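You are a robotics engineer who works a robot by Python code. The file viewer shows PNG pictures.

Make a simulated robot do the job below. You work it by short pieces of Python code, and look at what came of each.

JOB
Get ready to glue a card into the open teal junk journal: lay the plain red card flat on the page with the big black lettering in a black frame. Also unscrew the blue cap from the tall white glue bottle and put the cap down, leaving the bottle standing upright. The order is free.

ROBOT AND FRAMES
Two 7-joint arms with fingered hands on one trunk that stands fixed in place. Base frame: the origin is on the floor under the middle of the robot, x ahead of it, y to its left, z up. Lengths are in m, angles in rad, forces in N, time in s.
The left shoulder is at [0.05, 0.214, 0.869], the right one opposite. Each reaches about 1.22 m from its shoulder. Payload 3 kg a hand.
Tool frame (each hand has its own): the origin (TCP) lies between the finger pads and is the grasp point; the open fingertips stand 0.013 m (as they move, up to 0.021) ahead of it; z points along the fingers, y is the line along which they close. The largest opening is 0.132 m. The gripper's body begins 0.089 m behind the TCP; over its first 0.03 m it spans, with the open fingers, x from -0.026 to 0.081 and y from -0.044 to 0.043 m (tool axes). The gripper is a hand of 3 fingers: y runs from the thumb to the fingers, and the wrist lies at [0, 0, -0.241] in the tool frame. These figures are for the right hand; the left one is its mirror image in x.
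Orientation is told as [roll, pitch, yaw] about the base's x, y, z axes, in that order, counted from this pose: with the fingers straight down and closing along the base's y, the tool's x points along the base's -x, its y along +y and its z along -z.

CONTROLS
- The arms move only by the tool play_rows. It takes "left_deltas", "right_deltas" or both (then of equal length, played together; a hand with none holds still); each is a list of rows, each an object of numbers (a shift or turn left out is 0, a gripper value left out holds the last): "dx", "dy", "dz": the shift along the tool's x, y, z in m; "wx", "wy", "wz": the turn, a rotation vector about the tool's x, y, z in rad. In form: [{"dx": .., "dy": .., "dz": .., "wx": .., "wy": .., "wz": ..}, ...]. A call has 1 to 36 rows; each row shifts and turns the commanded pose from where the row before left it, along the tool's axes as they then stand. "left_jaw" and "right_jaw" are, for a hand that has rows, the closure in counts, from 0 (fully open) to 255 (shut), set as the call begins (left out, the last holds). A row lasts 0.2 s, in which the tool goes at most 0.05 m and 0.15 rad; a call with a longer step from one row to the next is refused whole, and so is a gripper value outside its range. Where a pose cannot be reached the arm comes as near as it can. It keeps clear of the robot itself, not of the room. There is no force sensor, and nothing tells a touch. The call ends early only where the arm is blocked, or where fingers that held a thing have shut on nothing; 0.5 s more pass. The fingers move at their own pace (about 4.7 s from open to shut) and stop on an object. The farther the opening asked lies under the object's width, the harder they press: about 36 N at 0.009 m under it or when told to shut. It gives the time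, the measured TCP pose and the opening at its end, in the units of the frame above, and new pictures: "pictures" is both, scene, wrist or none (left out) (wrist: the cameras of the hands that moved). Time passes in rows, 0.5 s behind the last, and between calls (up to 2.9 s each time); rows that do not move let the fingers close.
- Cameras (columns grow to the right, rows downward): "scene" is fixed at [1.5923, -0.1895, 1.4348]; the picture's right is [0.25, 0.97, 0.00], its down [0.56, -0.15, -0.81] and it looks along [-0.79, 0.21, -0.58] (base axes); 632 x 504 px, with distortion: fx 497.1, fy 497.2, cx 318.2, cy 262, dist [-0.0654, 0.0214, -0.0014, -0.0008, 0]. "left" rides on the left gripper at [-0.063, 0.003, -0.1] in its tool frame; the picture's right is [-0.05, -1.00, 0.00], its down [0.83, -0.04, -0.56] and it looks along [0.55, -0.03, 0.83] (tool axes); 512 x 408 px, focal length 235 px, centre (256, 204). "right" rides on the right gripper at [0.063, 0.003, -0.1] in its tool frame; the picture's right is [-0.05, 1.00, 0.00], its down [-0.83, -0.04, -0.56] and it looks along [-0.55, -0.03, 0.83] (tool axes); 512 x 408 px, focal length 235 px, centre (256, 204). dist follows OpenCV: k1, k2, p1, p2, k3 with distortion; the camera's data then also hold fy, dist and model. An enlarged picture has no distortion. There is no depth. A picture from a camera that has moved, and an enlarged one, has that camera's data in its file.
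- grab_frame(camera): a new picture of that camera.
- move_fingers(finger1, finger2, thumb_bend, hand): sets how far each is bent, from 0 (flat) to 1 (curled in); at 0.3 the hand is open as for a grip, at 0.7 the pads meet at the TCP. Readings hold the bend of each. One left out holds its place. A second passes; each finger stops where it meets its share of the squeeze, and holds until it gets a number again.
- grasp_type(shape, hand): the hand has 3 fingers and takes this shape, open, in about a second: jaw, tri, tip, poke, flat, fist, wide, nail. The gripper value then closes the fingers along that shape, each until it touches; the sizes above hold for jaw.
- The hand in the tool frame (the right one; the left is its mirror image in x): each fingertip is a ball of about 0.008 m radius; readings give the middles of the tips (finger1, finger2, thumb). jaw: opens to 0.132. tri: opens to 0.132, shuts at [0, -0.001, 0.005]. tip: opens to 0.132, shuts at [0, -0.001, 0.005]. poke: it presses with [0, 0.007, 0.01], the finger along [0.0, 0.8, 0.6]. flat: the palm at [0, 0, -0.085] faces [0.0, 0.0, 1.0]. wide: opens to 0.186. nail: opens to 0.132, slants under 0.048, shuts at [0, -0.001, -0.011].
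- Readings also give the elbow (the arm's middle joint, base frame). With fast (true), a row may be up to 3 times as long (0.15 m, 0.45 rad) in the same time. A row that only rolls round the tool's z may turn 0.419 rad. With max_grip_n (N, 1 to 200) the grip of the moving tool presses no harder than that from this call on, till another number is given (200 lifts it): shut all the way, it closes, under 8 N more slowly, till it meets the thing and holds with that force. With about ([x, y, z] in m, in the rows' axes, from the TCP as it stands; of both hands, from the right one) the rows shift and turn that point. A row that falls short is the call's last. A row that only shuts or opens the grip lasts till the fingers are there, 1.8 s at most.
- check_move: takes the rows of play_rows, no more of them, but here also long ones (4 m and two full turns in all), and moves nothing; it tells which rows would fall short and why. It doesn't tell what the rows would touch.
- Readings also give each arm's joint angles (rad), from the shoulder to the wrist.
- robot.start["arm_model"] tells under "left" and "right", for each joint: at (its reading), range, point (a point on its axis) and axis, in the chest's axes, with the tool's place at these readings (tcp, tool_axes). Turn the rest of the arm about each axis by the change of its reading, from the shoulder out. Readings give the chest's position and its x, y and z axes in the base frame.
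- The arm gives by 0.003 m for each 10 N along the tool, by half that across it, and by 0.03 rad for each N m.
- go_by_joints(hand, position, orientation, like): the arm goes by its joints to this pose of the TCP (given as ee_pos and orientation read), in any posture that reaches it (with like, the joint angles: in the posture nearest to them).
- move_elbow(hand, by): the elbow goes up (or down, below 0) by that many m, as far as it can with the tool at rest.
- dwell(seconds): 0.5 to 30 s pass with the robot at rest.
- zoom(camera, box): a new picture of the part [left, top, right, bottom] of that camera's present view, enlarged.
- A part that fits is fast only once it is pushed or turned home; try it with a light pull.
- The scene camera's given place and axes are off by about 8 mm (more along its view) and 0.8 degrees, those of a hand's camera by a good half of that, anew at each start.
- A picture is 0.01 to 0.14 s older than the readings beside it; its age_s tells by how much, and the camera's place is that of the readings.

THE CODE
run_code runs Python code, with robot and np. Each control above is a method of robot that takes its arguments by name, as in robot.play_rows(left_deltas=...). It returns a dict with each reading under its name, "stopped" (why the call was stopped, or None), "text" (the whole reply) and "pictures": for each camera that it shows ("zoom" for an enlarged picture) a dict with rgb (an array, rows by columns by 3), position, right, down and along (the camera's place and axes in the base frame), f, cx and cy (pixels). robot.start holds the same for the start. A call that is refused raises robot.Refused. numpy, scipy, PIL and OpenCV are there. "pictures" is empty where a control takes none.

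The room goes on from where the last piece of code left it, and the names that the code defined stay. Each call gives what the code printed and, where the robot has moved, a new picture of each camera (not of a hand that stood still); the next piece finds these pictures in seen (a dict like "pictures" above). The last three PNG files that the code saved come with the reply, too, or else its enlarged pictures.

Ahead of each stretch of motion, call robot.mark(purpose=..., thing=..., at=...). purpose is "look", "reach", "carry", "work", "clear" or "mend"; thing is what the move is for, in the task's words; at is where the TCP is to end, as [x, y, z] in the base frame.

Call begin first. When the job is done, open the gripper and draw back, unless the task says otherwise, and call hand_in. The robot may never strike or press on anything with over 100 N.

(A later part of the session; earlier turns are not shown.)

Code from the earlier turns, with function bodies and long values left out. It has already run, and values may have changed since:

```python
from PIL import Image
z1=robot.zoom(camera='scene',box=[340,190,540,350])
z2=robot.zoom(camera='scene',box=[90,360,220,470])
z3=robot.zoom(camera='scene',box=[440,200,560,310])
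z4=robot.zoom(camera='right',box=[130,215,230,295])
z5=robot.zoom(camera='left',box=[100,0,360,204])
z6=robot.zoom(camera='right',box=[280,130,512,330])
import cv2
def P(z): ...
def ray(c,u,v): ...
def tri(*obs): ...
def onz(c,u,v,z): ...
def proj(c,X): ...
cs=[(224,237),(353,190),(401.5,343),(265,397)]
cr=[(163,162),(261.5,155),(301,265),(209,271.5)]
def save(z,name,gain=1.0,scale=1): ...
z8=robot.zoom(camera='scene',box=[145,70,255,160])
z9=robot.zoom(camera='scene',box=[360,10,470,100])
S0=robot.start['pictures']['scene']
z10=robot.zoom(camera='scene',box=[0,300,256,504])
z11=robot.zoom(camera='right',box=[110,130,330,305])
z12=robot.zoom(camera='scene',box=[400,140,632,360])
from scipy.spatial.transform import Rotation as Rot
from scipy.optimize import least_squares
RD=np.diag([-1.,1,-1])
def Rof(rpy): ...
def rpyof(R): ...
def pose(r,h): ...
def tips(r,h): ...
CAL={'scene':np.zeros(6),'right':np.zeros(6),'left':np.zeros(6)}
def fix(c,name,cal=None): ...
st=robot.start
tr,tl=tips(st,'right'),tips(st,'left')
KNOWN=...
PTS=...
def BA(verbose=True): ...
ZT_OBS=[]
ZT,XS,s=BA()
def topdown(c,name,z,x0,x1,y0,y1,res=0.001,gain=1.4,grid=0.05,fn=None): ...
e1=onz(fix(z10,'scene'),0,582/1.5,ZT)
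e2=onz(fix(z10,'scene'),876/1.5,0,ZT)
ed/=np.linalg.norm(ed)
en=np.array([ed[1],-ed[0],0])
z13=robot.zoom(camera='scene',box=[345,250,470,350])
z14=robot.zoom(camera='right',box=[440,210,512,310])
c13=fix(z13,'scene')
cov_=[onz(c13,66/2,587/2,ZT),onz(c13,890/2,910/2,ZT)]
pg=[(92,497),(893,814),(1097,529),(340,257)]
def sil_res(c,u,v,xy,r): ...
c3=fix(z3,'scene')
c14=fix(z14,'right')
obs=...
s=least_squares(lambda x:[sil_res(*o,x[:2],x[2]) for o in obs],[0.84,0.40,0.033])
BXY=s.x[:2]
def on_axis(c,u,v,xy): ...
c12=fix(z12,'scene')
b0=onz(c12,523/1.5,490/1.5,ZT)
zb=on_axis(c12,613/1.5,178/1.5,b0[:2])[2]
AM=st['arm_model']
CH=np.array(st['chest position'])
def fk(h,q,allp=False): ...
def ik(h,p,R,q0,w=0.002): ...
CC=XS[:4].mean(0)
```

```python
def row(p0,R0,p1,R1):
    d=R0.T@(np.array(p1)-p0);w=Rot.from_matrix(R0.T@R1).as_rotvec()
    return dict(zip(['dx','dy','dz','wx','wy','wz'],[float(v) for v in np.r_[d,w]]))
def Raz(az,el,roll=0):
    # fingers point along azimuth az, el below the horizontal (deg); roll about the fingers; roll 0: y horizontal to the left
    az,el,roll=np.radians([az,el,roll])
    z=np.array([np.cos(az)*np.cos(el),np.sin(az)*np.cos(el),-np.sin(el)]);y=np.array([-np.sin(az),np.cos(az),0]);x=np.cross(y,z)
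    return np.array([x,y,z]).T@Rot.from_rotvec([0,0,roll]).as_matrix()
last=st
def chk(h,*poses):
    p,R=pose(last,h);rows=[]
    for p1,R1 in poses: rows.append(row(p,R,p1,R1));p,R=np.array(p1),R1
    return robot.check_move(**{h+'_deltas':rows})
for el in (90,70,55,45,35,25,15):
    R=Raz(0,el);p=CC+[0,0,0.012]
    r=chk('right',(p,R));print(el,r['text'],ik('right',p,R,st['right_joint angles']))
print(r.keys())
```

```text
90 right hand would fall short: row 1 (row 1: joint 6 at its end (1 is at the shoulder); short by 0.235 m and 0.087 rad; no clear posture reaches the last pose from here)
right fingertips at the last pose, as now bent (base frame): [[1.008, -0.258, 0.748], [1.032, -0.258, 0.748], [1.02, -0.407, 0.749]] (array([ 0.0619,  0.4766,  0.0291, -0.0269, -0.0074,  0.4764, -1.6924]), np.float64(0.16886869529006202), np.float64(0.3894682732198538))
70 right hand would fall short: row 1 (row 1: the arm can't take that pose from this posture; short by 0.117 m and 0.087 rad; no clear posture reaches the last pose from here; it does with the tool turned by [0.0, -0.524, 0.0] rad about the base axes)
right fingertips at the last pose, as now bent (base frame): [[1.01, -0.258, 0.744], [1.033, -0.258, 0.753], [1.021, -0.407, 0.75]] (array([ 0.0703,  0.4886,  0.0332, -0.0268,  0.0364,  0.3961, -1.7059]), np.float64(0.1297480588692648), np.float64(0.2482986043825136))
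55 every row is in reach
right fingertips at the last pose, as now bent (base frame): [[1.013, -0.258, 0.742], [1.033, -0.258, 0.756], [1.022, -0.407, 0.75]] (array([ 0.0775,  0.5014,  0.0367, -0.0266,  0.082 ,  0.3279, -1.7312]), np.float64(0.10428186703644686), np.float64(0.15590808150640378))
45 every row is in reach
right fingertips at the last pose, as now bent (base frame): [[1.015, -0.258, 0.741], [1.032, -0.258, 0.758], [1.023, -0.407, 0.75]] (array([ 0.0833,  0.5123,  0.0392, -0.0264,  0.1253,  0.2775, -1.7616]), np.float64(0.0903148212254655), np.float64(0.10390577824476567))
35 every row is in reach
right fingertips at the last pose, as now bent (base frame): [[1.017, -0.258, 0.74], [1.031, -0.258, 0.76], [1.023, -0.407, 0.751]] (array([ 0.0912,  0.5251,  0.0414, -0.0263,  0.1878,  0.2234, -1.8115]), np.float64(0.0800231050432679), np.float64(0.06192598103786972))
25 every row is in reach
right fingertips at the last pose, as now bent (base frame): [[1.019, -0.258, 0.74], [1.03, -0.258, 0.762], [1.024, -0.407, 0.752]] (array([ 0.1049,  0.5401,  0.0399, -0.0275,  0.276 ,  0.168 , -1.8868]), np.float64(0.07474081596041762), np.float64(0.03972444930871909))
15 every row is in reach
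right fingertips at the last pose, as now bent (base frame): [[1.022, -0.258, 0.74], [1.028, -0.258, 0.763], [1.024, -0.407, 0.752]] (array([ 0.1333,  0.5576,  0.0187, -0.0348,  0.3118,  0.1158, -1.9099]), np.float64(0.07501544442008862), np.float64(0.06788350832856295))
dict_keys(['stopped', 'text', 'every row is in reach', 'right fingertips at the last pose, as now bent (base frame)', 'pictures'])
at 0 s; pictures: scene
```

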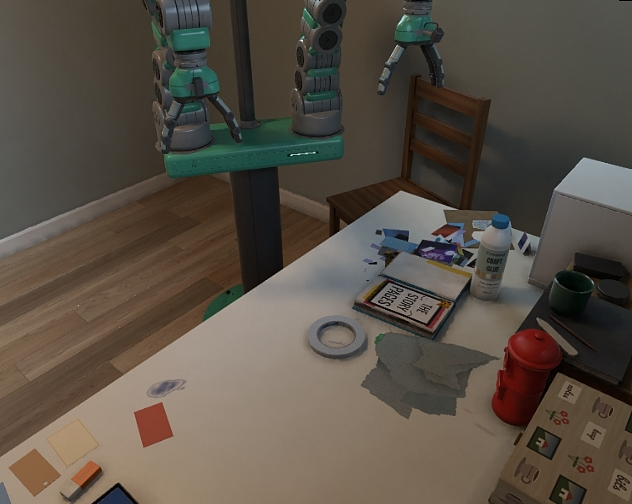

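```python
def fk2(h,q,L,allp=False):
    s=1 if h=='left' else -1
    a,L3,b,L4,c,d,L6=L
    p=np.array([0.05,0.2137*s,-0.085]);pts=[p.copy()];chain=[p.copy()]
    rz=lambda t:np.array([[np.cos(t),-np.sin(t),0],[np.sin(t),np.cos(t),0],[0,0,1]])
    ry=lambda t:np.array([[np.cos(t),0,np.sin(t)],[0,1,0],[-np.sin(t),0,np.cos(t)]])
    rx=lambda t:np.array([[1,0,0],[0,np.cos(t),-np.sin(t)],[0,np.sin(t),np.cos(t)]])
    R=rz(s*q[0])
    def seg(l,Rn):
        nonlocal p,R
        p=p+R[:,2]*l;R=R@Rn;chain.append(p.copy())
    seg(0.0845,ry(q[1]));seg(0.076,ry(q[1]));seg(0.076,ry(q[1]));pts.append(p)
    seg(a,rx(-s*q[2]));seg(L3,rx(-s*q[2]));pts.append(p)
    seg(b,ry(q[3]));seg(L4,ry(q[3]));seg(L4,ry(q[3]));seg(L4,ry(q[3]));pts.append(p)
    seg(c,rz(-s*q[4]));pts.append(p)
    seg(d,ry(q[5]));seg(L6,ry(q[5]));seg(L6,ry(q[5]));pts.append(p)
    seg(0.06,rz(-s*q[6]+s*np.pi/2));pts.append(p)
    seg(0.1814,np.eye(3));pts.append(p)
    return (p+CH,R,np.array(pts)+CH,np.array(chain)+CH) if allp else (p+CH,R)
def f(L):
    r=[]
    for h in ('left','right'):
        m=AM[h];p,R,pts,_=fk2(h,m['at'],L,True);r+=list((pts-CH-np.array(m['point']+[m['tcp']])).ravel())
    return np.r_[r,0.001*(np.array(L)-0.075)]
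s=least_squares(f,[0.075]*7);LL=s.x;print(LL,np.abs(s.fun).max())
for h in ('left','right'): print(fk2(h,AM[h]['at'],LL)[1].T,AM[h]['tool_axes'])
def fk(h,q,allp=False): return fk2(h,q,LL,allp)
for el in (70,65,60,55,50): print(el,ik('right',CC+[0,0,0.012],Raz(0,el),st['right_joint angles']))
ims=[]
for X in (tr[2],tr[1],tl[2],tl[0]):
    u,v=proj(fix(S0,'scene'),X)
    z=robot.zoom(camera='scene',box=[int(u-20),int(v-22),int(u+20),int(v+10)]);ims.append(P(z)['rgb'])
    print(P(z)['f'])
a=np.vstack([np.hstack(ims[:2]),np.hstack(ims[2:])]);save({'rgb':a},'a.png',2.2,1)
z=robot.zoom(camera='right',box=[60,165,170,255]);save(z,'b.png',2.5,1.5)
z=robot.zoom(camera='left',box=[30,140,150,240]);save(z,'c.png',2.2,1.5)
```

```text
[0.0754 0.0762 0.0757 0.0757 0.0757 0.0654 0.0758] 0.00017133737313734798
[[-0.9835 -0.1807 -0.0001]
 [-0.1807  0.9835 -0.0001]
 [ 0.0001 -0.     -1.    ]] [[-0.9835, -0.1807, -0.0002], [-0.1807, 0.9835, 0.0001], [0.0002, 0.0001, -1.0]]
[[ 0.9836  0.1805  0.0005]
 [ 0.1805 -0.9836 -0.0001]
 [ 0.0005  0.0002 -1.    ]] [[-0.9836, -0.1805, 0.0001], [-0.1805, 0.9836, 0.0001], [-0.0001, 0.0001, -1.0]]
70 (array([-0.1063,  0.6134,  0.2009, -0.1284, -2.8623, -0.4567, -1.8284]), np.float64(0.04414396378725331), np.float64(0.15118703219555923))
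65 (array([-0.112 ,  0.6133,  0.2016, -0.1223, -2.8623, -0.4328, -1.8348]), np.float64(0.03212131620503699), np.float64(0.10847958140431493))
60 (array([-0.1181,  0.6132,  0.2022, -0.1154, -2.8623, -0.4073, -1.8403]), np.float64(0.020119976510046), np.float64(0.06693708961086646))
55 (array([-0.126 ,  0.6124,  0.2033, -0.1066, -2.8623, -0.3793, -1.8459]), np.float64(0.008154564321292333), np.float64(0.026853365928840887))
50 (array([-0.1638,  0.5581,  0.2191, -0.01  , -2.8623, -0.2836, -1.9401]), np.float64(0.0002665190845960015), np.float64(0.0013226364883359408))
7406.2
7406.2
7406.2
7406.2
at 0 s; pictures: a.png, b.png, c.png
```

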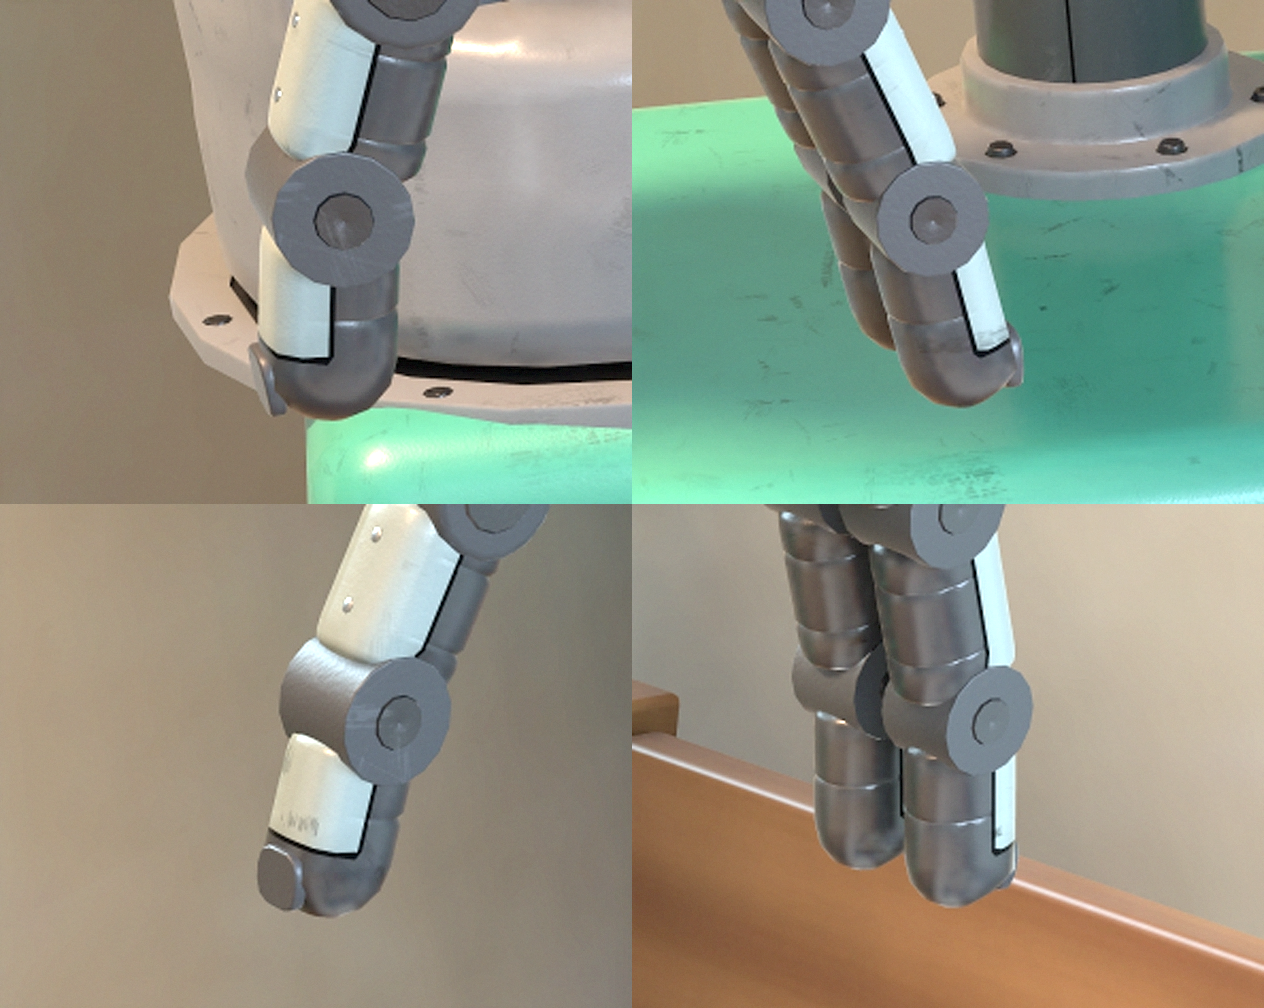

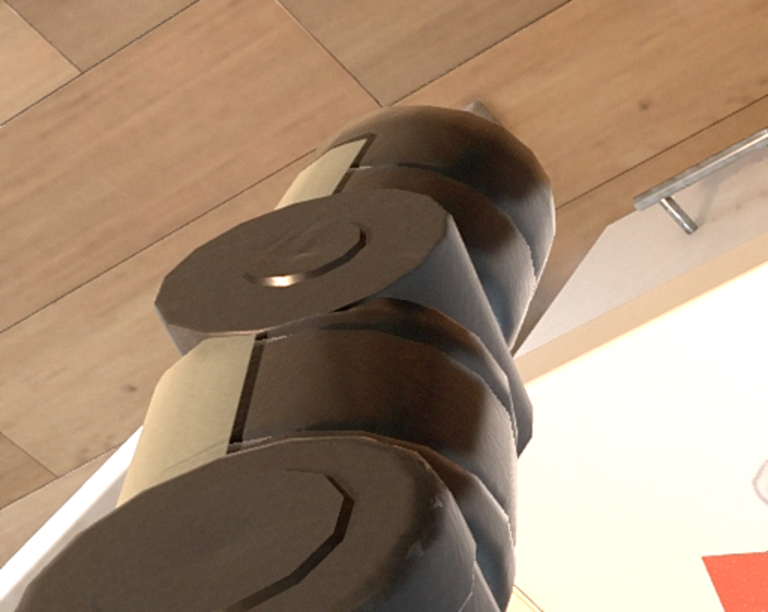

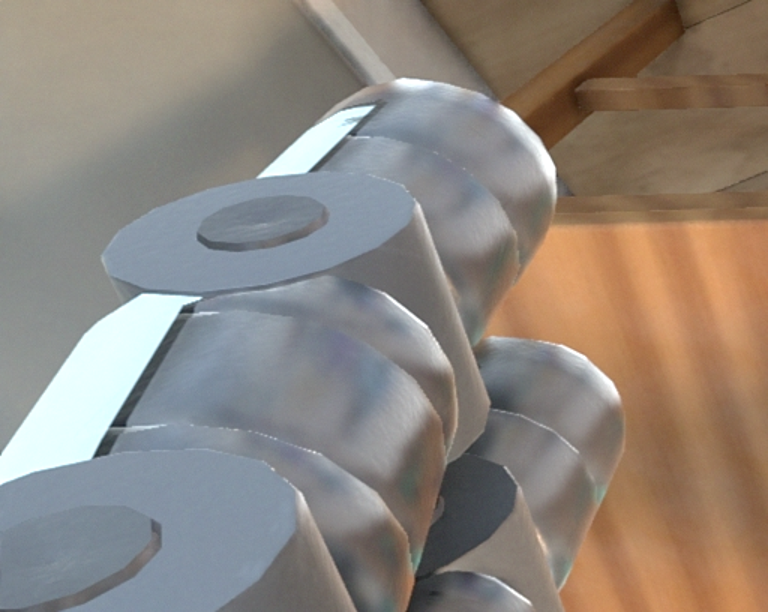

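```python
CH=np.array([0,0,0.9536])
def fk(h,q,allp=False):
    q=np.array(q,float)
    if h=='right': q[6]+=np.pi
    return fk2(h,q,LL,allp)
from scipy.interpolate import CubicSpline, PchipInterpolator
from scipy.spatial.transform import Slerp
CMD={h:(np.array(AM[h]['tcp'])+CH,Rot.from_matrix(np.array(AM[h]['tool_axes']).T).as_matrix()) for h in ('left','right')}
def path(start,wps,v=0.035,w=0.12,n=None,ramp=2.0):
    ps=np.array([start[0]]+[np.array(a[0],float) for a in wps]);Rs=Rot.from_matrix([start[1]]+[a[1] for a in wps])
    qs=Rs.as_quat()
    for i in range(1,len(qs)):
        if qs[i]@qs[i-1]<0: qs[i]*=-1
    T=[0]
    for i,a in enumerate(wps):
        vi=a[2] if len(a)>2 else v
        T.append(T[-1]+max(np.linalg.norm(ps[i+1]-ps[i])/vi,(Rs[i].inv()*Rs[i+1]).magnitude()/w,1e-3))
    fp=PchipInterpolator(T,ps);fq=PchipInterpolator(T,qs)
    if n is None: n=int(np.ceil(T[-1]+ramp))
    k=np.arange(n)+0.5;sp=np.minimum(1,np.minimum(k,n-k)/max(ramp,1e-6));t=np.cumsum(sp)/sp.sum()*T[-1]
    return [(fp(x),Rot.from_quat(fq(x)).as_matrix()) for x in t]
def torows(start,poses):
    p,R=start;rows=[]
    for p1,R1 in poses: rows.append(row(p,R,p1,R1));p,R=p1,R1
    return rows
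def steps(rows):
    a=np.array([list(r.values()) for r in rows]);return len(rows),np.linalg.norm(a[:,:3],axis=1).max().round(4),np.linalg.norm(a[:,3:],axis=1).max().round(3)
def report(r,hs=('left','right')):
    print('t',r['time_s'],'stopped',r['stopped'])
    for h in hs:
        p,R=pose(r,h);print(h,'pos',p,'err mm',((p-CMD[h][0])*1000).round(1),'rot err',Rot.from_matrix(R@CMD[h][1].T).as_rotvec().round(3),'w',r[h+'_gripper_width'],'bend',r[h+'_bend'])
        print('  tips',r[h+'_fingertips'],'q',r[h+'_joint angles'],'elbow',r[h+'_elbow'])
def play(left=None,right=None,**kw):
    global last
    a={};hs=[]
    for h,ps in (('left',left),('right',right)):
        if ps is not None: a[h+'_deltas']=torows(CMD[h],ps);hs.append(h)
    r=robot.play_rows(**a,**kw);last=r
    for h,ps in (('left',left),('right',right)):
        if ps is not None: CMD[h]=(np.array(ps[-1][0]),ps[-1][1])
    report(r,hs)
    if r['stopped']: print(r['text'])
    return r
def check(left=None,right=None):
    a={h+'_deltas':torows(CMD[h],[x[:2] for x in ps]) for h,ps in (('left',left),('right',right)) if ps is not None}
    print([steps(v) for v in a.values()]);print(robot.check_move(**a)['text'])
def sim(h,poses,q=None,every=4):
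    q=np.array(last[h+'_joint angles'] if q is None else q)
    for i,(p,R) in enumerate(poses):
        q,e,e2=ik(h,p,R,q)
        if i%every==0 or i==len(poses)-1: print(i,p.round(3),q.round(2),round(e,4),round(e2,3),'min z arm',fk(h,q,True)[3][1:-1,2].min().round(3))
    return q
ca=(XS[2]+XS[3]-XS[0]-XS[1]);ca[2]=0;ca/=np.linalg.norm(ca);caz=np.degrees(np.arctan2(ca[1],ca[0]));print(caz)
Rs=Raz(-5,48,3);f1=np.array([0.012,0.028,0.011])
pA=CC+0.004*ca+[0,0,0.008]-Rs@f1
pB=pA-0.13*en
Rp=Raz(caz,5,90);pP=CC-0.13*en-0.03*ca
Rl=Raz(41,40,90);pL=np.array([0.84,0.19,0.807])
Rb=Raz(37,20,0);pBo=np.array([*BXY,0.83])
W=[(pA-0.08*Rs[:,2],Rs),(pA,Rs),(pB,Rs),(pP-0.05*ca+[0,0,0.02],Raz(caz,15,70)),(pP,Rp),(pP+[0,0,0.08],Raz(caz,15,90)),(pL+[0,0,0.04],Rl),(pL,Rl),(pBo-0.1*Rb[:,2],Rb),(pBo,Rb)]
check(right=W)
sim('right',path(CMD['right'],W))
for yaw in (-1.5,-1.2,-1.0): 
    print(yaw,ik('left',np.array([*BXY,0.935]),Rof([0,0,yaw]),st['left_joint angles']))
check(left=[(np.array([*BXY,0.99]),Rof([0,0,-1.0]))]+[(np.array([*BXY,0.935]),Rof([0,0,y])) for y in np.arange(-1.0,4.7,0.8)])
```

```text
12.365576168574497
[(10, np.float64(0.6055), np.float64(1.567))]
every row is in reach
right fingertips at the last pose, as now bent (base frame): [[0.804, 0.456, 0.817], [0.81, 0.461, 0.84], [0.896, 0.339, 0.829]]
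0 [ 0.613 -0.18   1.067] [-0.27  0.14  0.15  0.29 -0.27  0.5  -1.59] 0.0 0.0 min z arm 0.953
4 [ 0.719 -0.254  1.015] [-0.15  0.16  0.19  0.34 -0.38  0.32 -1.53] 0.0 0.0 min z arm 0.953
8 [ 0.826 -0.312  0.943] [-0.1   0.23  0.22  0.33 -0.43  0.17 -1.48] 0.0 0.0 min z arm 0.953
12 [ 0.927 -0.347  0.861] [-0.15  0.34  0.26  0.24 -0.15  0.13 -1.71] 0.0 0.0 min z arm 0.953
16 [ 1.022 -0.359  0.764] [ 0.02  0.51  0.1   0.06  0.14  0.22 -1.74] 0.0 0.0 min z arm 0.899
20 [ 0.914 -0.434  0.764] [-0.04  0.4   0.27  0.24  0.37  0.1  -2.29] 0.0 0.0 min z arm 0.899
24 [ 0.866 -0.432  0.763] [-0.29  0.36  0.57  0.25  0.81  0.13 -2.82] 0.0 0.0 min z arm 0.88
28 [ 0.839 -0.427  0.762] [-0.2   0.39  0.63  0.28  1.37  0.25 -3.  ] 0.0062 0.029 min z arm 0.831
32 [ 0.876 -0.415  0.744] [-0.17  0.48  0.53  0.28  1.9   0.39 -2.77] 0.0 0.0 min z arm 0.762
36 [ 0.885 -0.41   0.823] [-0.06  0.37  0.49  0.32  1.64  0.25 -2.63] 0.0 0.0 min z arm 0.876
40 [ 0.877 -0.304  0.835] [-0.1   0.32  0.44  0.35  1.55  0.18 -2.58] 0.0 0.0 min z arm 0.913
44 [ 0.863 -0.111  0.842] [-0.33  0.29  0.41  0.38  1.63  0.1  -2.58] 0.0 0.0 min z arm 0.94
48 [0.848 0.081 0.846] [-0.48  0.31  0.24  0.35  1.62  0.08 -2.2 ] 0.0 0.0 min z arm 0.953
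52 [0.84  0.187 0.847] [-0.43  0.34  0.05  0.31  1.38  0.08 -1.65] 0.0 0.0 min z arm 0.953
56 [0.835 0.196 0.811] [-0.61  0.35  0.19  0.31  1.57  0.06 -2.09] 0.0 0.0 min z arm 0.925
60 [0.81  0.233 0.832] [-1.27  0.33  0.63  0.24  1.52  0.03 -3.  ] 0.0002 0.001 min z arm 0.928
64 [0.782 0.292 0.856] [-1.43  0.36  0.63  0.18  1.02  0.04 -3.  ] 0.0237 0.105 min z arm 0.949
68 [0.784 0.356 0.859] [-1.58  0.46  0.63  0.11  1.15  0.08 -3.  ] 0.0189 0.055 min z arm 0.932
71 [0.848 0.397 0.83 ] [-1.34  0.55  0.47  0.06  1.35  0.08 -2.94] 0.0 0.0 min z arm 0.892
-1.5 (array([ 0.2261,  0.4809, -0.0002, -0.1006,  0.0001,  0.6796, -0.1547]), np.float64(0.019270112252013416), np.float64(0.06240833099848823))
-1.2 (array([ 0.226 ,  0.4809, -0.0002, -0.1006,  0.    ,  0.6796,  0.1452]), np.float64(0.019270111032646236), np.float64(0.0624082901111321))
-1.0 (array([ 0.2259,  0.4809, -0.0001, -0.1006,  0.    ,  0.6796,  0.3452]), np.float64(0.01927013690965446), np.float64(0.062408174897412134))
[(9, np.float64(0.3405), np.float64(1.182))]
left hand would fall short: row 1, 2, 3, 4, 5, 6, 7, 8, 9 (row 1: joint 6 at its end (1 is at the shoulder); short by 0.087 m and 0.279 rad; no clear posture reaches the last pose from here; it does with the tool turned by [0.157, -0.209, 0.0] rad about the base axes)
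left fingertips at the last pose, as now bent (base frame): [[0.92, 0.377, 0.93], [0.923, 0.4, 0.93], [0.773, 0.405, 0.931]]
at 0 s; pictures: scene
```

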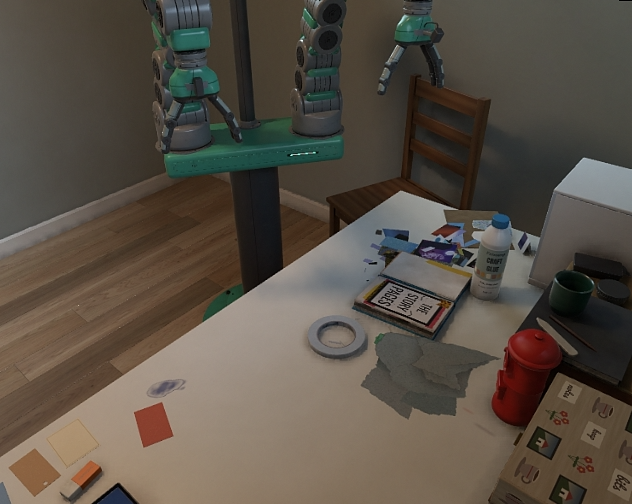

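```python
Rs=Raz(-3,48,3)
pA=CC+0.004*ca+[0,0,0.008]-Rs@f1
pH=pA+np.array([-0.035,0,0.05])
ps=path(CMD['right'],[(pH,Rs)],v=0.035)
check(right=ps)
robot.mark(purpose='reach',thing='plain red card',at=[float(x) for x in pA])
r=play(right=ps,right_jaw=178)
```

```text
[(17, np.float64(0.0331), np.float64(0.053))]
every row is in reach
right fingertips at the last pose, as now bent (base frame): [[0.99, -0.285, 0.805], [1.007, -0.287, 0.821], [0.984, -0.434, 0.808]]
t 3.9 stopped None
right pos [ 0.9864 -0.3589  0.8136] err mm [-2.   0.1 -0.3] rot err [ 0.002  0.003 -0.001] w 0.0388 bend [0.58, 0.58, 0.58]
  tips [[0.0119, 0.0281, 0.0049], [-0.0125, 0.0279, 0.0054], [-0.0001, -0.0288, 0.004]] q [-0.195, 0.449, 0.269, 0.113, 0.171, 0.204, -1.939] elbow [0.5682, -0.2865, 1.1096]
at 4 s; pictures: scene, right
```

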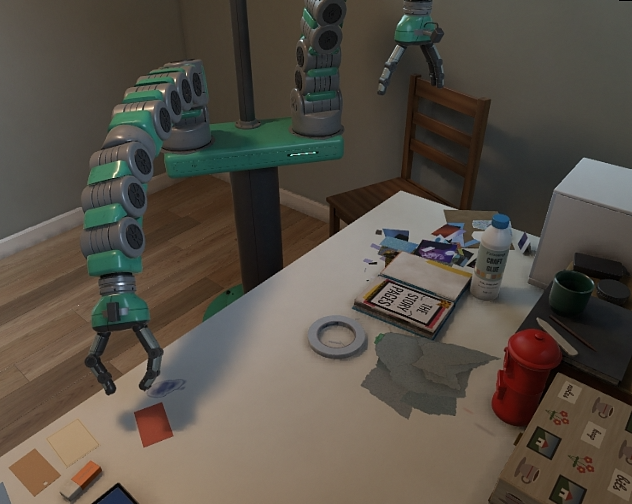

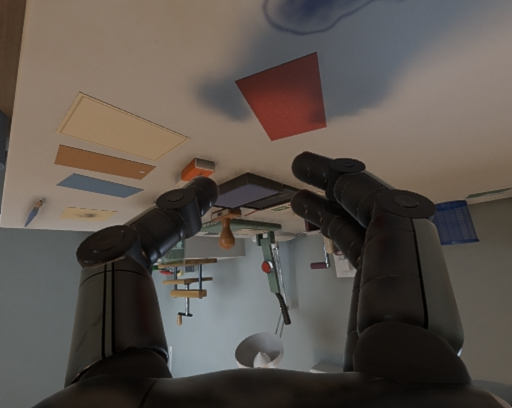

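```python
rH=r;tH=tips(r,'right')
y1=robot.zoom(camera='scene',box=[75,335,180,419])
y2=robot.zoom(camera='right',box=[40,20,340,260])
y3=robot.zoom(camera='scene',box=[0,390,143,504])
def marks(z,name,Xs,fn,gain=1.6,scale=2,rad=None):
    a=P(z)['rgb'].astype(float);a=(255*(np.clip(a*gain/255,0,1))**0.8).astype(np.uint8)
    a=cv2.resize(a,None,fx=scale,fy=scale,interpolation=cv2.INTER_CUBIC);c=fix(z,name)
    for i,X in enumerate(Xs):
        u,v=proj(c,X)*scale;cv2.drawMarker(a,(int(round(u)),int(round(v))),(0,255,0),0,9,1)
        if rad is not None and i<len(rad):
            d=X-c['position'];d/=np.linalg.norm(d);e=np.cross(d,[0,0,1.]);e/=np.linalg.norm(e);g=np.cross(d,e)
            t=np.linspace(0,2*np.pi,40)[:,None];uv=proj(c,X+rad[i]*(np.cos(t)*e+np.sin(t)*g)).T*scale
            for q in uv: cv2.circle(a,(int(round(q[0])),int(round(q[1]))),1,(0,255,0),-1)
    Image.fromarray(a).save(fn)
RAD=[.008,.008,.009]
marks(y1,'scene',list(tH)+list(XS[:5]),'a.png',rad=RAD);marks(y2,'right',list(tH)+list(XS[:5]),'b.png',2.0,rad=RAD);marks(y3,'scene',XS[:5],'c.png',1.2)
```

```text
at 4 s; pictures: a.png, b.png, c.png
```

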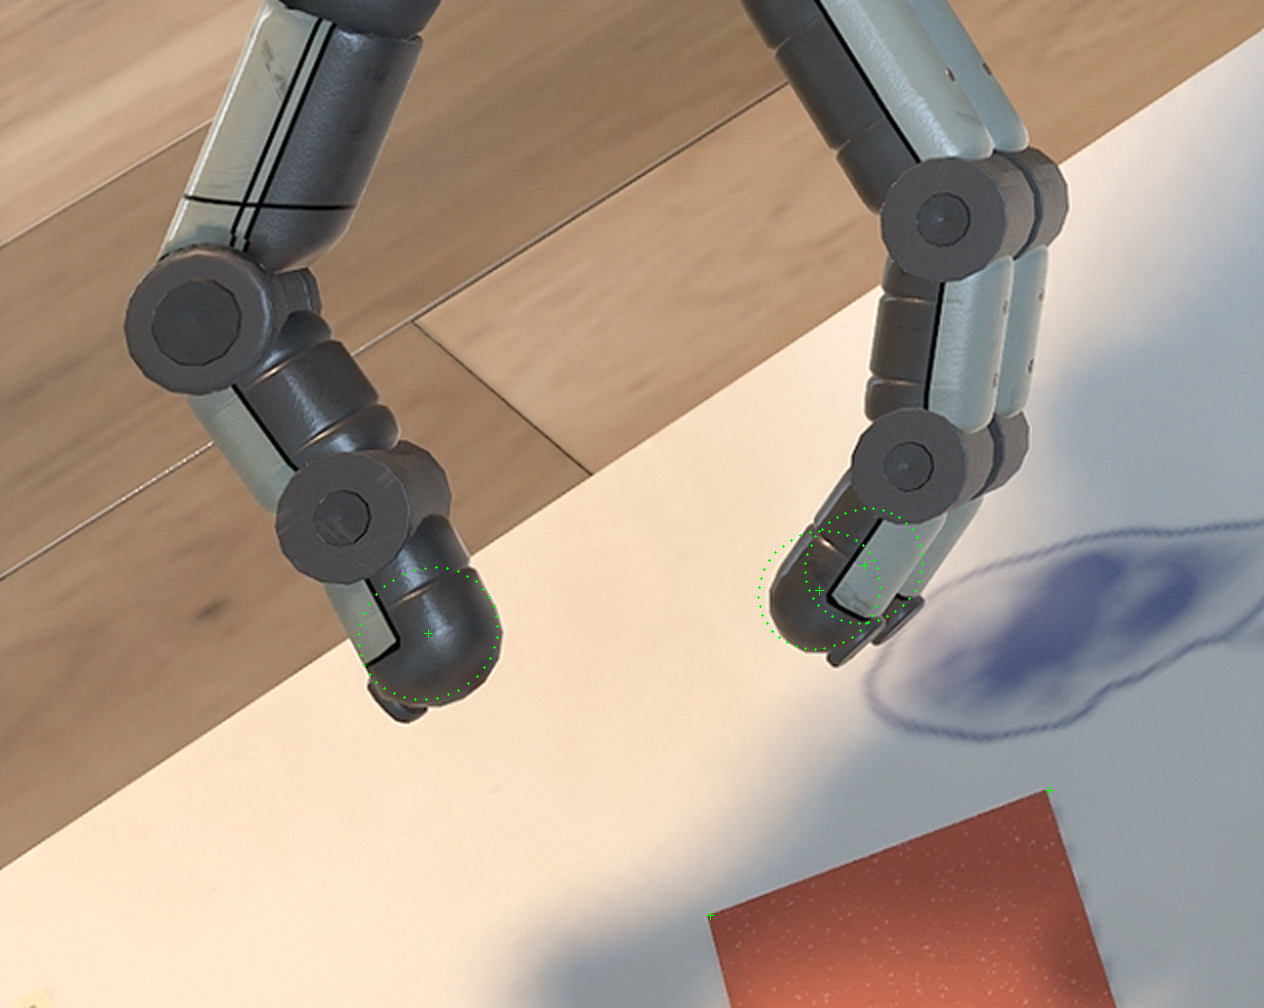

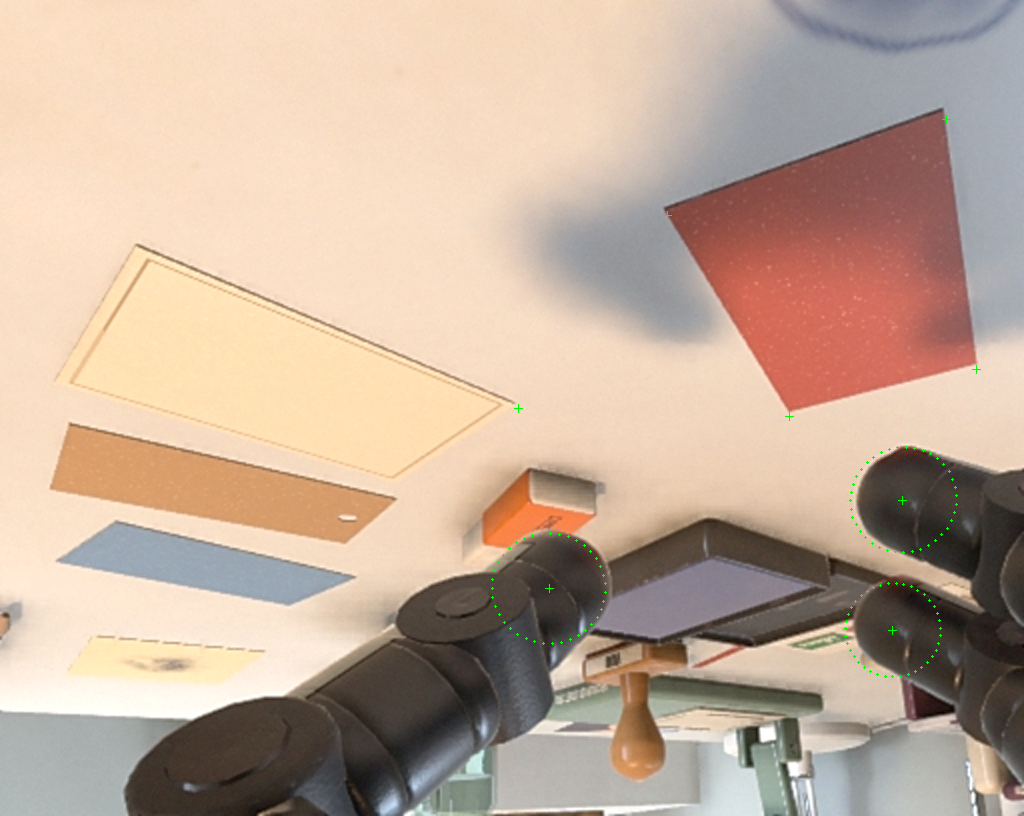

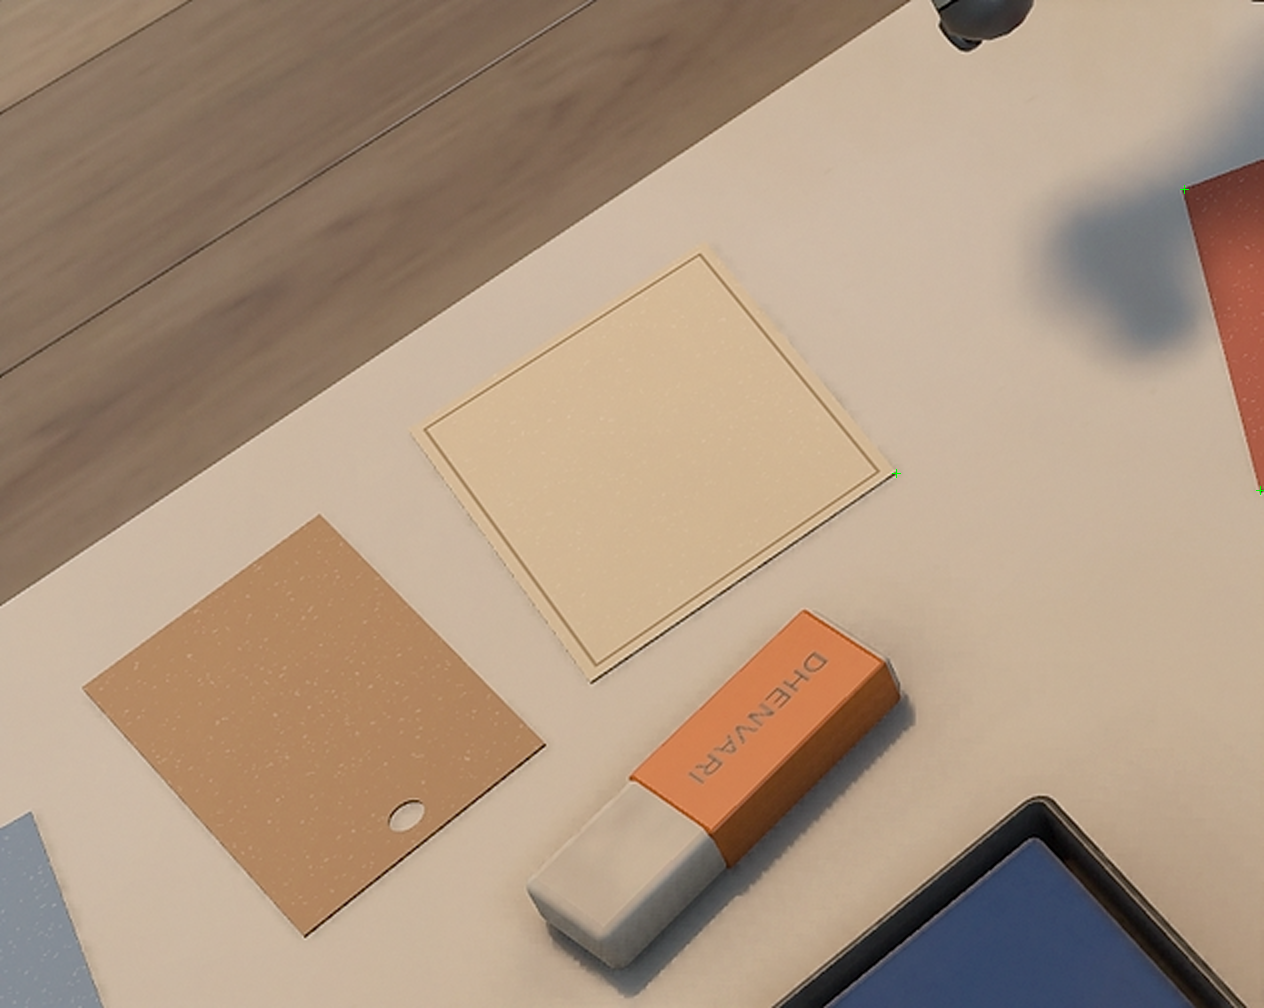

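```python
for i,(u,v) in enumerate([(665,210),(943,112),(976,363),(789,410),(516,403.5)]): PTS[i][1].append(('right',y2,u/2,v/2))
for a,b in [((704,243),(136,246)),((410,431),(55,380)),((592,680),(396,483)),((320,514),(69,425)),((82,688),(50,488)),((305,935),(346,543)),((545,743),(397,498)),((31,812),(116,521))]:
    PTS.append((0.0008,[('scene',y3,a[0]/2,a[1]/2),('right',y2,b[0]/2,b[1]/2)]))
KNOWN+=[('scene',y1,431/2,636/2,tH[2]),('scene',y1,828/2,594/2,tH[1]),('right',y2,553/2,587/2,tH[2]),('right',y2,908/2,499/2,tH[0]),('right',y2,900/2,627/2,tH[1])]
ZT,XS,s=BA();print(XS[:6])
CC=XS[:4].mean(0)
e1=onz(fix(z10,'scene'),0,582/1.5,ZT);e2=onz(fix(z10,'scene'),876/1.5,0,ZT)
ed=(e2-e1);ed/=np.linalg.norm(ed);en=np.array([ed[1],-ed[0],0]);print(e1,e2,en,(CC-e1)@en)
Rs=Raz(-3,43,-2);f1=np.array([0.012,0.074,0.005])
pA=CC+0.004*en+[0,0,0.008]-Rs@f1
print(pA,'thumb',pA+Rs@[0,-0.075,0.004],'cam',pA+Rs@[0.081,0,-0.089])
ps=path(CMD['right'],[(pA+[-0.006,0.004,0.018],Rs),(pA+[0,0,0.004],Rs,0.015)],n=15)
check(right=ps+[(pA,Rs),(pA-0.13*en,Rs)])
```

```text
zt 0.7394284357223678 +- 0.0005990407626216426 rms 0.4436653100518716 max 2.1327169697415425
{'scene': array([-0.0006,  0.0015, -0.0148,  0.0124,  0.0006,  0.0082]), 'right': array([-0.0004,  0.002 , -0.0085,  0.0066,  0.0016,  0.0054]), 'left': array([ 0.0009, -0.0003,  0.0013,  0.0001,  0.002 , -0.0007])}
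[[ 0.9859 -0.3651  0.7403]
 [ 0.9754 -0.3163  0.7402]
 [ 1.0532 -0.2992  0.74  ]
 [ 1.0638 -0.3479  0.7401]
 [ 1.0414 -0.4164  0.7402]
 [ 0.3182  0.4156  0.7394]]
[ 1.0253 -0.5782  0.7394] [ 0.7213 -0.1518  0.7394] [0.8143 0.5805 0.    ] 0.13817756501252543
[ 1.0253 -0.4036  0.7622] thumb [ 1.026  -0.4787  0.7614] cam [ 0.905  -0.4001  0.7637]
[(17, np.float64(0.13), np.float64(0.023))]
every row is in reach
right fingertips at the last pose, as now bent (base frame): [[0.916, -0.452, 0.749], [0.932, -0.452, 0.767], [0.921, -0.508, 0.76]]
at 4 s; pictures: scene
```

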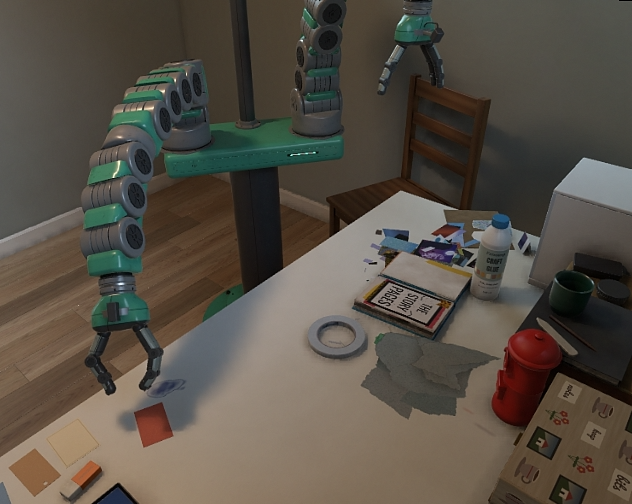

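```python
robot.mark(purpose='reach',thing='plain red card',at=[float(x) for x in pA])
ps=path(CMD['right'],[(pA+[-0.006,0.004,0.018],Rs),(pA+[0,0,0.003],Rs,0.015)],n=15)
r=play(right=ps,right_jaw=0)
t=tips(r,'right');print(t)
y4=robot.zoom(camera='right',box=[300,60,512,230]);marks(y4,'right',list(t)+list(XS[:4]),'a.png',2.2,rad=RAD)
y5=robot.zoom(camera='scene',box=[100,370,205,454]);marks(y5,'scene',list(t)+list(XS[:4]),'b.png',1.5,rad=RAD)
```

```text
t 7.3 stopped None
right pos [ 1.0259 -0.4037  0.7665] err mm [ 0.6 -0.1  1.3] rot err [ 0.004  0.004 -0.004] w 0.1312 bend [0.3, 0.3, 0.31]
  tips [[0.0112, 0.0745, 0.0051], [-0.0125, 0.0752, 0.005], [-0.0001, -0.0744, 0.0041]] q [-0.087, 0.539, 0.223, 0.03, 0.398, 0.216, -2.121] elbow [0.5895, -0.315, 1.0202]
[[ 1.0243 -0.3294  0.7532]
 [ 1.0405 -0.3288  0.7705]
 [ 1.0265 -0.4782  0.7654]]
at 7 s; pictures: scene, right, a.png, b.png
```

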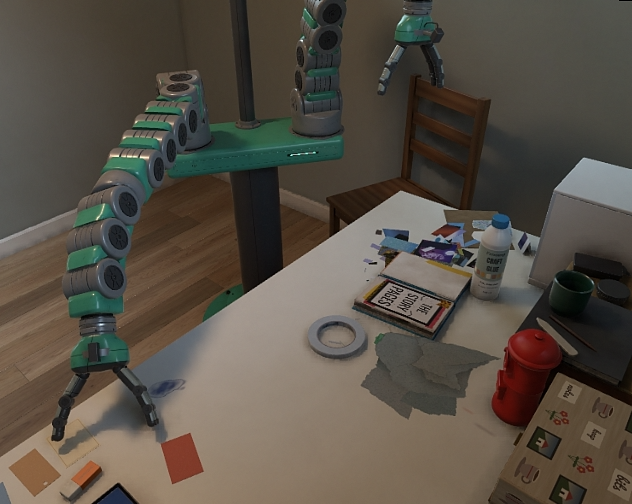

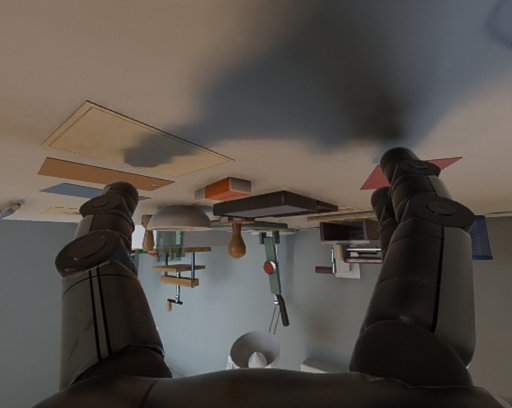

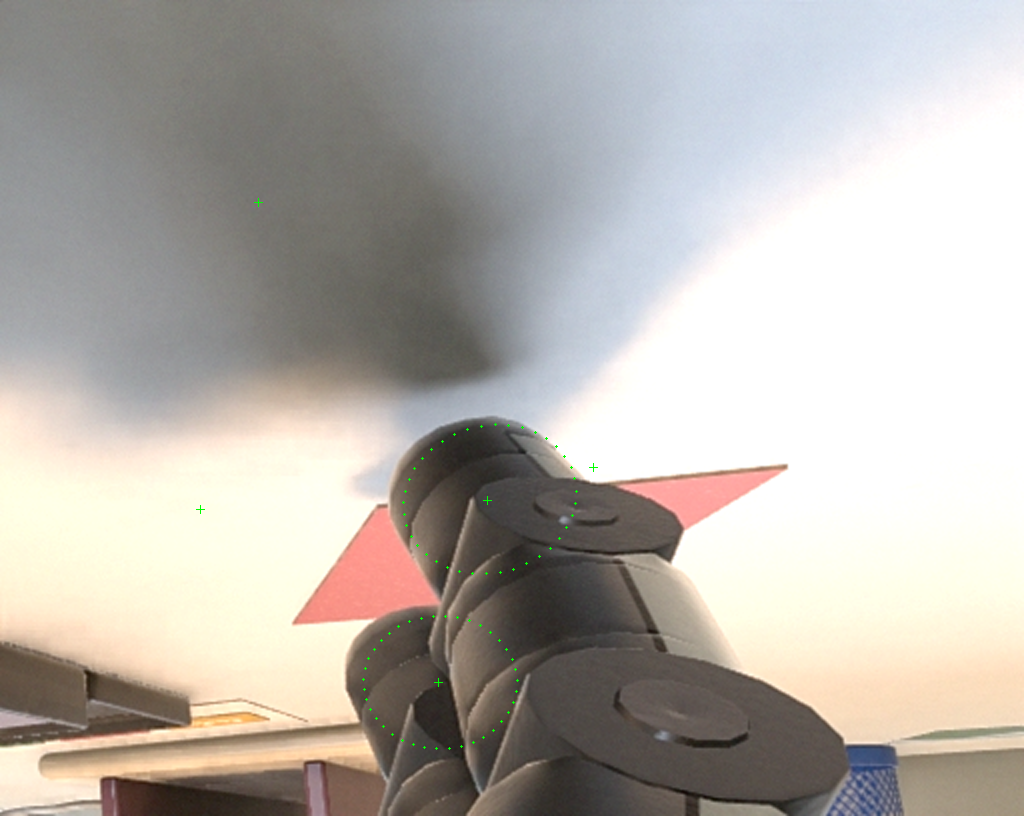

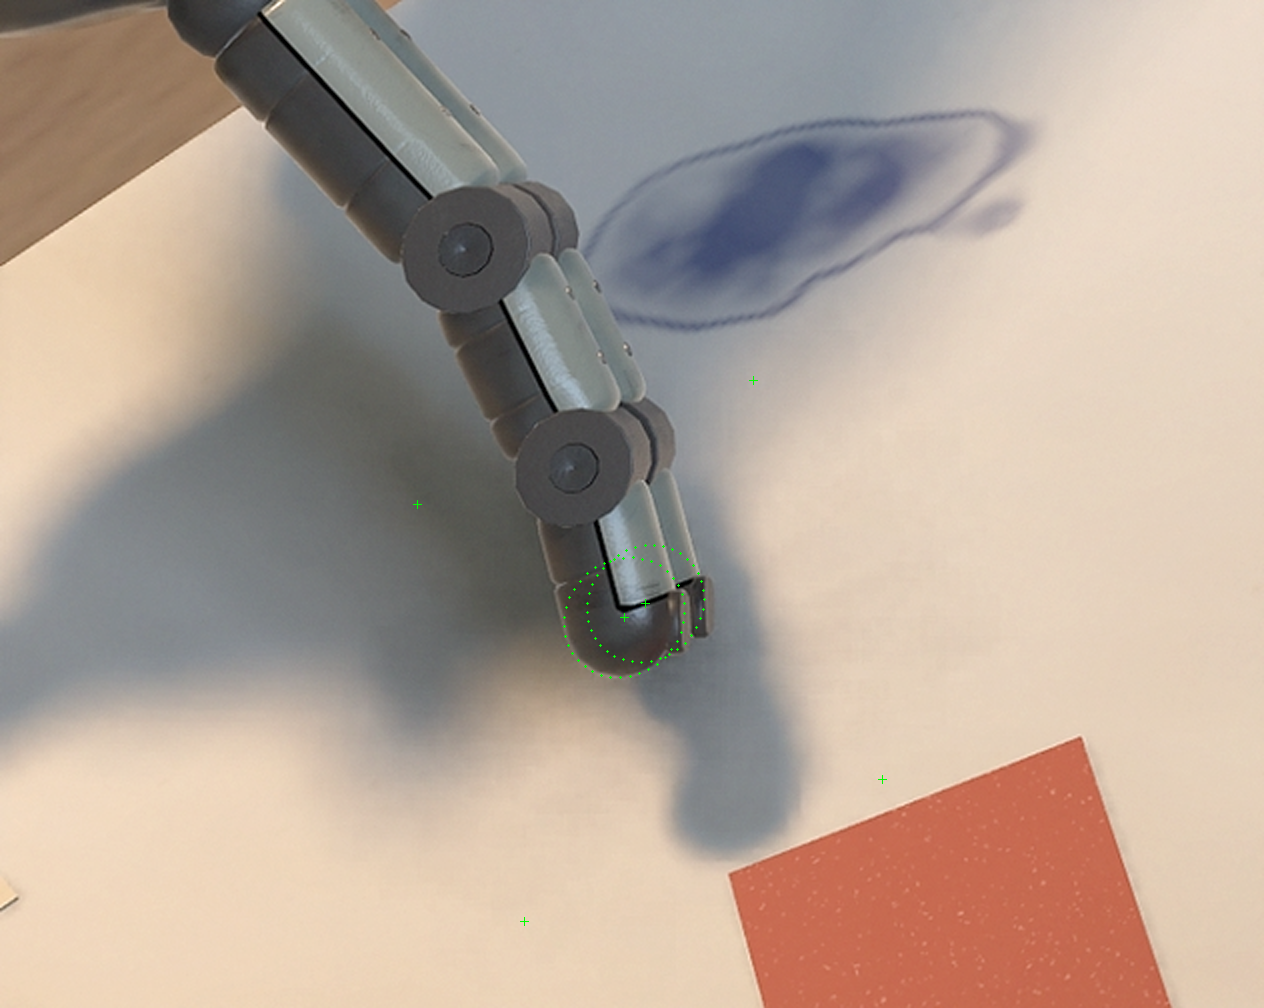

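```python
def card_corners(z,name,zz,show=None):
    c=fix(z,name);a=c['rgb'].astype(float)
    m=((a[...,0]>1.6*a[...,1])&(a[...,0]>1.6*a[...,2])&(a[...,0]>25)).astype(np.uint8)
    m=cv2.morphologyEx(m,cv2.MORPH_CLOSE,np.ones((3,3),np.uint8))
    cn=max(cv2.findContours(m,cv2.RETR_EXTERNAL,cv2.CHAIN_APPROX_NONE)[0],key=cv2.contourArea)[:,0]
    X=np.array([onz(c,u+.5,v+.5,zz) for u,v in cn])
    rc=cv2.minAreaRect((X[:,:2]*1000).astype(np.float32));print(rc)
    return np.c_[cv2.boxPoints(rc)/1000,np.full(4,zz)]
y6=robot.zoom(camera='scene',box=[130,415,235,499])
K=card_corners(y6,'scene',ZT+0.0008);print(K);CC=K.mean(0);print(CC,(CC-e1)@en,CC-XS[:4].mean(0))
print(tri((fix(y5,'scene'),1082/2,737/2),(fix(y4,'right'),788/2,467/2)))
S1=robot.grab_frame(camera='scene')['pictures']['scene']
d=np.abs(S1['rgb'].astype(int)-S0['rgb'].astype(int)).max(-1);Image.fromarray(np.clip(d*4,0,255).astype(np.uint8)).save('a.png')
for az,el in ((-3,43),(-3,40),(-6,38),(-6,36)):
    R=Raz(az,el,-2);p=CC+0.003*en+[0,0,0.008]-R@f1
    print(az,el,p,'cam',p+R@[0.081,0,-0.089]);check(right=[(p+[0,0,0.008],R),(p,R)])
```

```text
((1098.0828857421875, -287.8955383300781), (80.31523895263672, 49.9745979309082), 11.4780912399292)
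[[ 1.0538 -0.2714  0.7402]
 [ 1.0637 -0.3204  0.7402]
 [ 1.1424 -0.3044  0.7402]
 [ 1.1325 -0.2554  0.7402]]
[ 1.0981 -0.2879  0.7402] 0.22776727027722066 [0.0785 0.0442 0.0001]
(array([ 1.0551, -0.2718,  0.7408]), [0.001, 0.001])
-3 43 [ 1.103  -0.3599  0.7623] cam [ 0.9827 -0.3564  0.7638]
[(2, np.float64(0.0892), np.float64(0.0))]
right hand would fall short: row 1, 2 (row 1: the arm can't take that pose from this posture; short by 0.057 m and 0.0 rad; no clear posture reaches the last pose from here; it does with the tool turned by [-0.017, -0.524, 0.017] rad about the base axes)
right fingertips at the last pose, as now bent (base frame): [[1.101, -0.285, 0.748], [1.117, -0.285, 0.766], [1.104, -0.435, 0.762]]
-3 40 [ 1.1022 -0.3599  0.7626] cam [ 0.982  -0.3564  0.7578]
[(2, np.float64(0.0886), np.float64(0.052))]
right hand would fall short: row 1, 2 (row 1: the arm can't take that pose from this posture; short by 0.052 m and 0.035 rad; no clear posture reaches the last pose from here; it does with the tool turned by [-0.017, -0.524, 0.017] rad about the base axes)
right fingertips at the last pose, as now bent (base frame): [[1.101, -0.285, 0.748], [1.116, -0.285, 0.767], [1.103, -0.435, 0.762]]
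-6 38 [ 1.0978 -0.3598  0.7628] cam [ 0.9782 -0.3501  0.7538]
[(2, np.float64(0.0849), np.float64(0.102))]
right hand would fall short: row 1, 2 (row 1: the arm can't take that pose from this posture; short by 0.04 m and 0.052 rad; no clear posture reaches the last pose from here; it does with the tool turned by [-0.017, -0.262, 0.0] rad about the base axes)
right fingertips at the last pose, as now bent (base frame): [[1.101, -0.285, 0.748], [1.116, -0.286, 0.767], [1.095, -0.435, 0.763]]
-6 36 [ 1.0973 -0.3598  0.763 ] cam [ 0.9781 -0.3501  0.7498]
[(2, np.float64(0.0845), np.float64(0.133))]
right hand would fall short: row 1, 2 (row 1: the arm can't take that pose from this posture; short by 0.033 m and 0.052 rad; no clear posture reaches the last pose from here; it does with the tool turned by [-0.017, -0.262, 0.0] rad about the base axes)
right fingertips at the last pose, as now bent (base frame): [[1.101, -0.285, 0.748], [1.115, -0.286, 0.768], [1.094, -0.435, 0.763]]
at 7 s; pictures: scene, a.png
```

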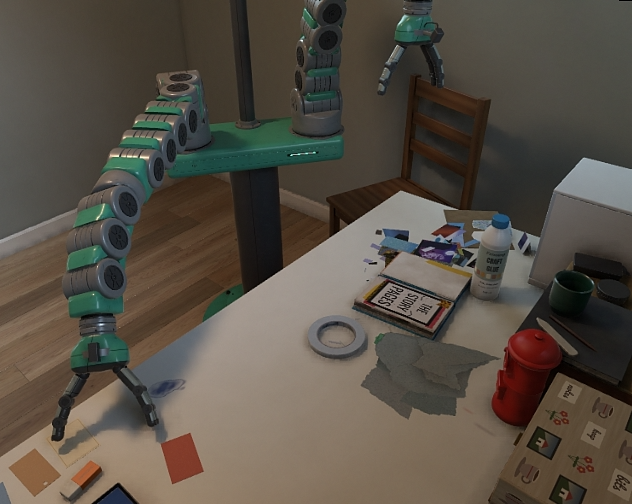

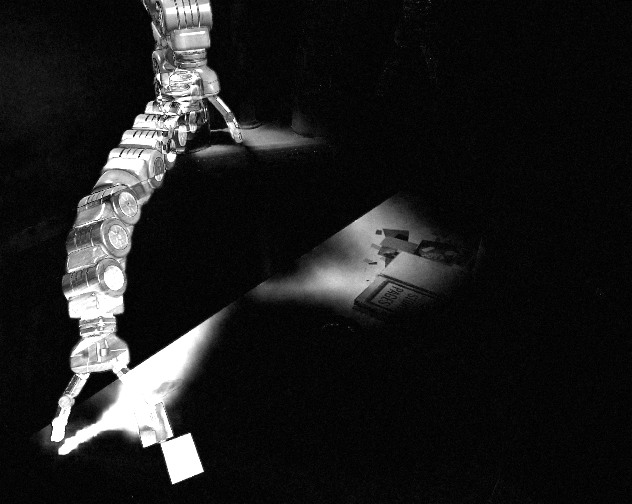

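```python
caz=11.5;ca=np.array([np.cos(np.radians(caz)),np.sin(np.radians(caz)),0]);cl=np.array([-ca[1],ca[0],0])
def ok(h,poses):
    t=robot.check_move(**{h+'_deltas':torows(CMD[h],poses)})['text'].split('\n')[0];return t[:150]
for al,lf in ((0,0),(-0.012,0.014),(-0.018,0.016)):
  for az,el in ((-12,37),(-20,37),(-20,35),(-28,35)):
    R=Raz(az,el,0);X=CC+al*ca+lf*cl;p=X+[0,0,0.007]-R@f1
    print(al,lf,az,el,'camz',(p+R@[0.081,0,-0.089])[2].round(4),ik('right',p,R,last['right_joint angles'])[1].round(4),ok('right',[(p+[0,0,0.008],R),(p,R)]))
for az,el in ((10,30),(10,25),(10,20)):
    R=Raz(az,el,179);X=CC;p=X+[0,0,0.007]-R@[-0.012,0.074,0.005]
    print(az,el,ok('right',[(p+[-0.1,0,0.08],Raz(az,el,90)),(p+[0,0,0.008],R),(p,R)]))
y=robot.zoom(camera='scene',box=[360,0,470,88]);save(y,'a.png',1.8,1.5)
```

```text
0 0 -12 37 camz 0.7487 0.0086 right hand would fall short: row 1, 2 (row 1: the arm can't take that pose from this posture; short by 0.019 m and 0.052 rad; no clear posture reaches
0 0 -20 37 camz 0.7487 0.0046 right hand would fall short: row 1, 2 (row 1: the arm can't take that pose from this posture; short by 0.009 m and 0.035 rad; no clear posture reaches
0 0 -20 35 camz 0.7446 0.0008 every row is in reach
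0 0 -28 35 camz 0.7446 0.0018 every row is in reach
-0.012 0.014 -12 37 camz 0.7487 0.0001 every row is in reach
-0.012 0.014 -20 37 camz 0.7487 0.0001 every row is in reach
-0.012 0.014 -20 35 camz 0.7446 0.0 every row is in reach
-0.012 0.014 -28 35 camz 0.7446 0.0001 every row is in reach
-0.018 0.016 -12 37 camz 0.7487 0.0 every row is in reach
-0.018 0.016 -20 37 camz 0.7487 0.0 every row is in reach
-0.018 0.016 -20 35 camz 0.7446 0.0 every row is in reach
-0.018 0.016 -28 35 camz 0.7446 0.0 every row is in reach
10 30 every row is in reach
10 25 every row is in reach
10 20 every row is in reach
at 7 s; pictures: scene, a.png
```

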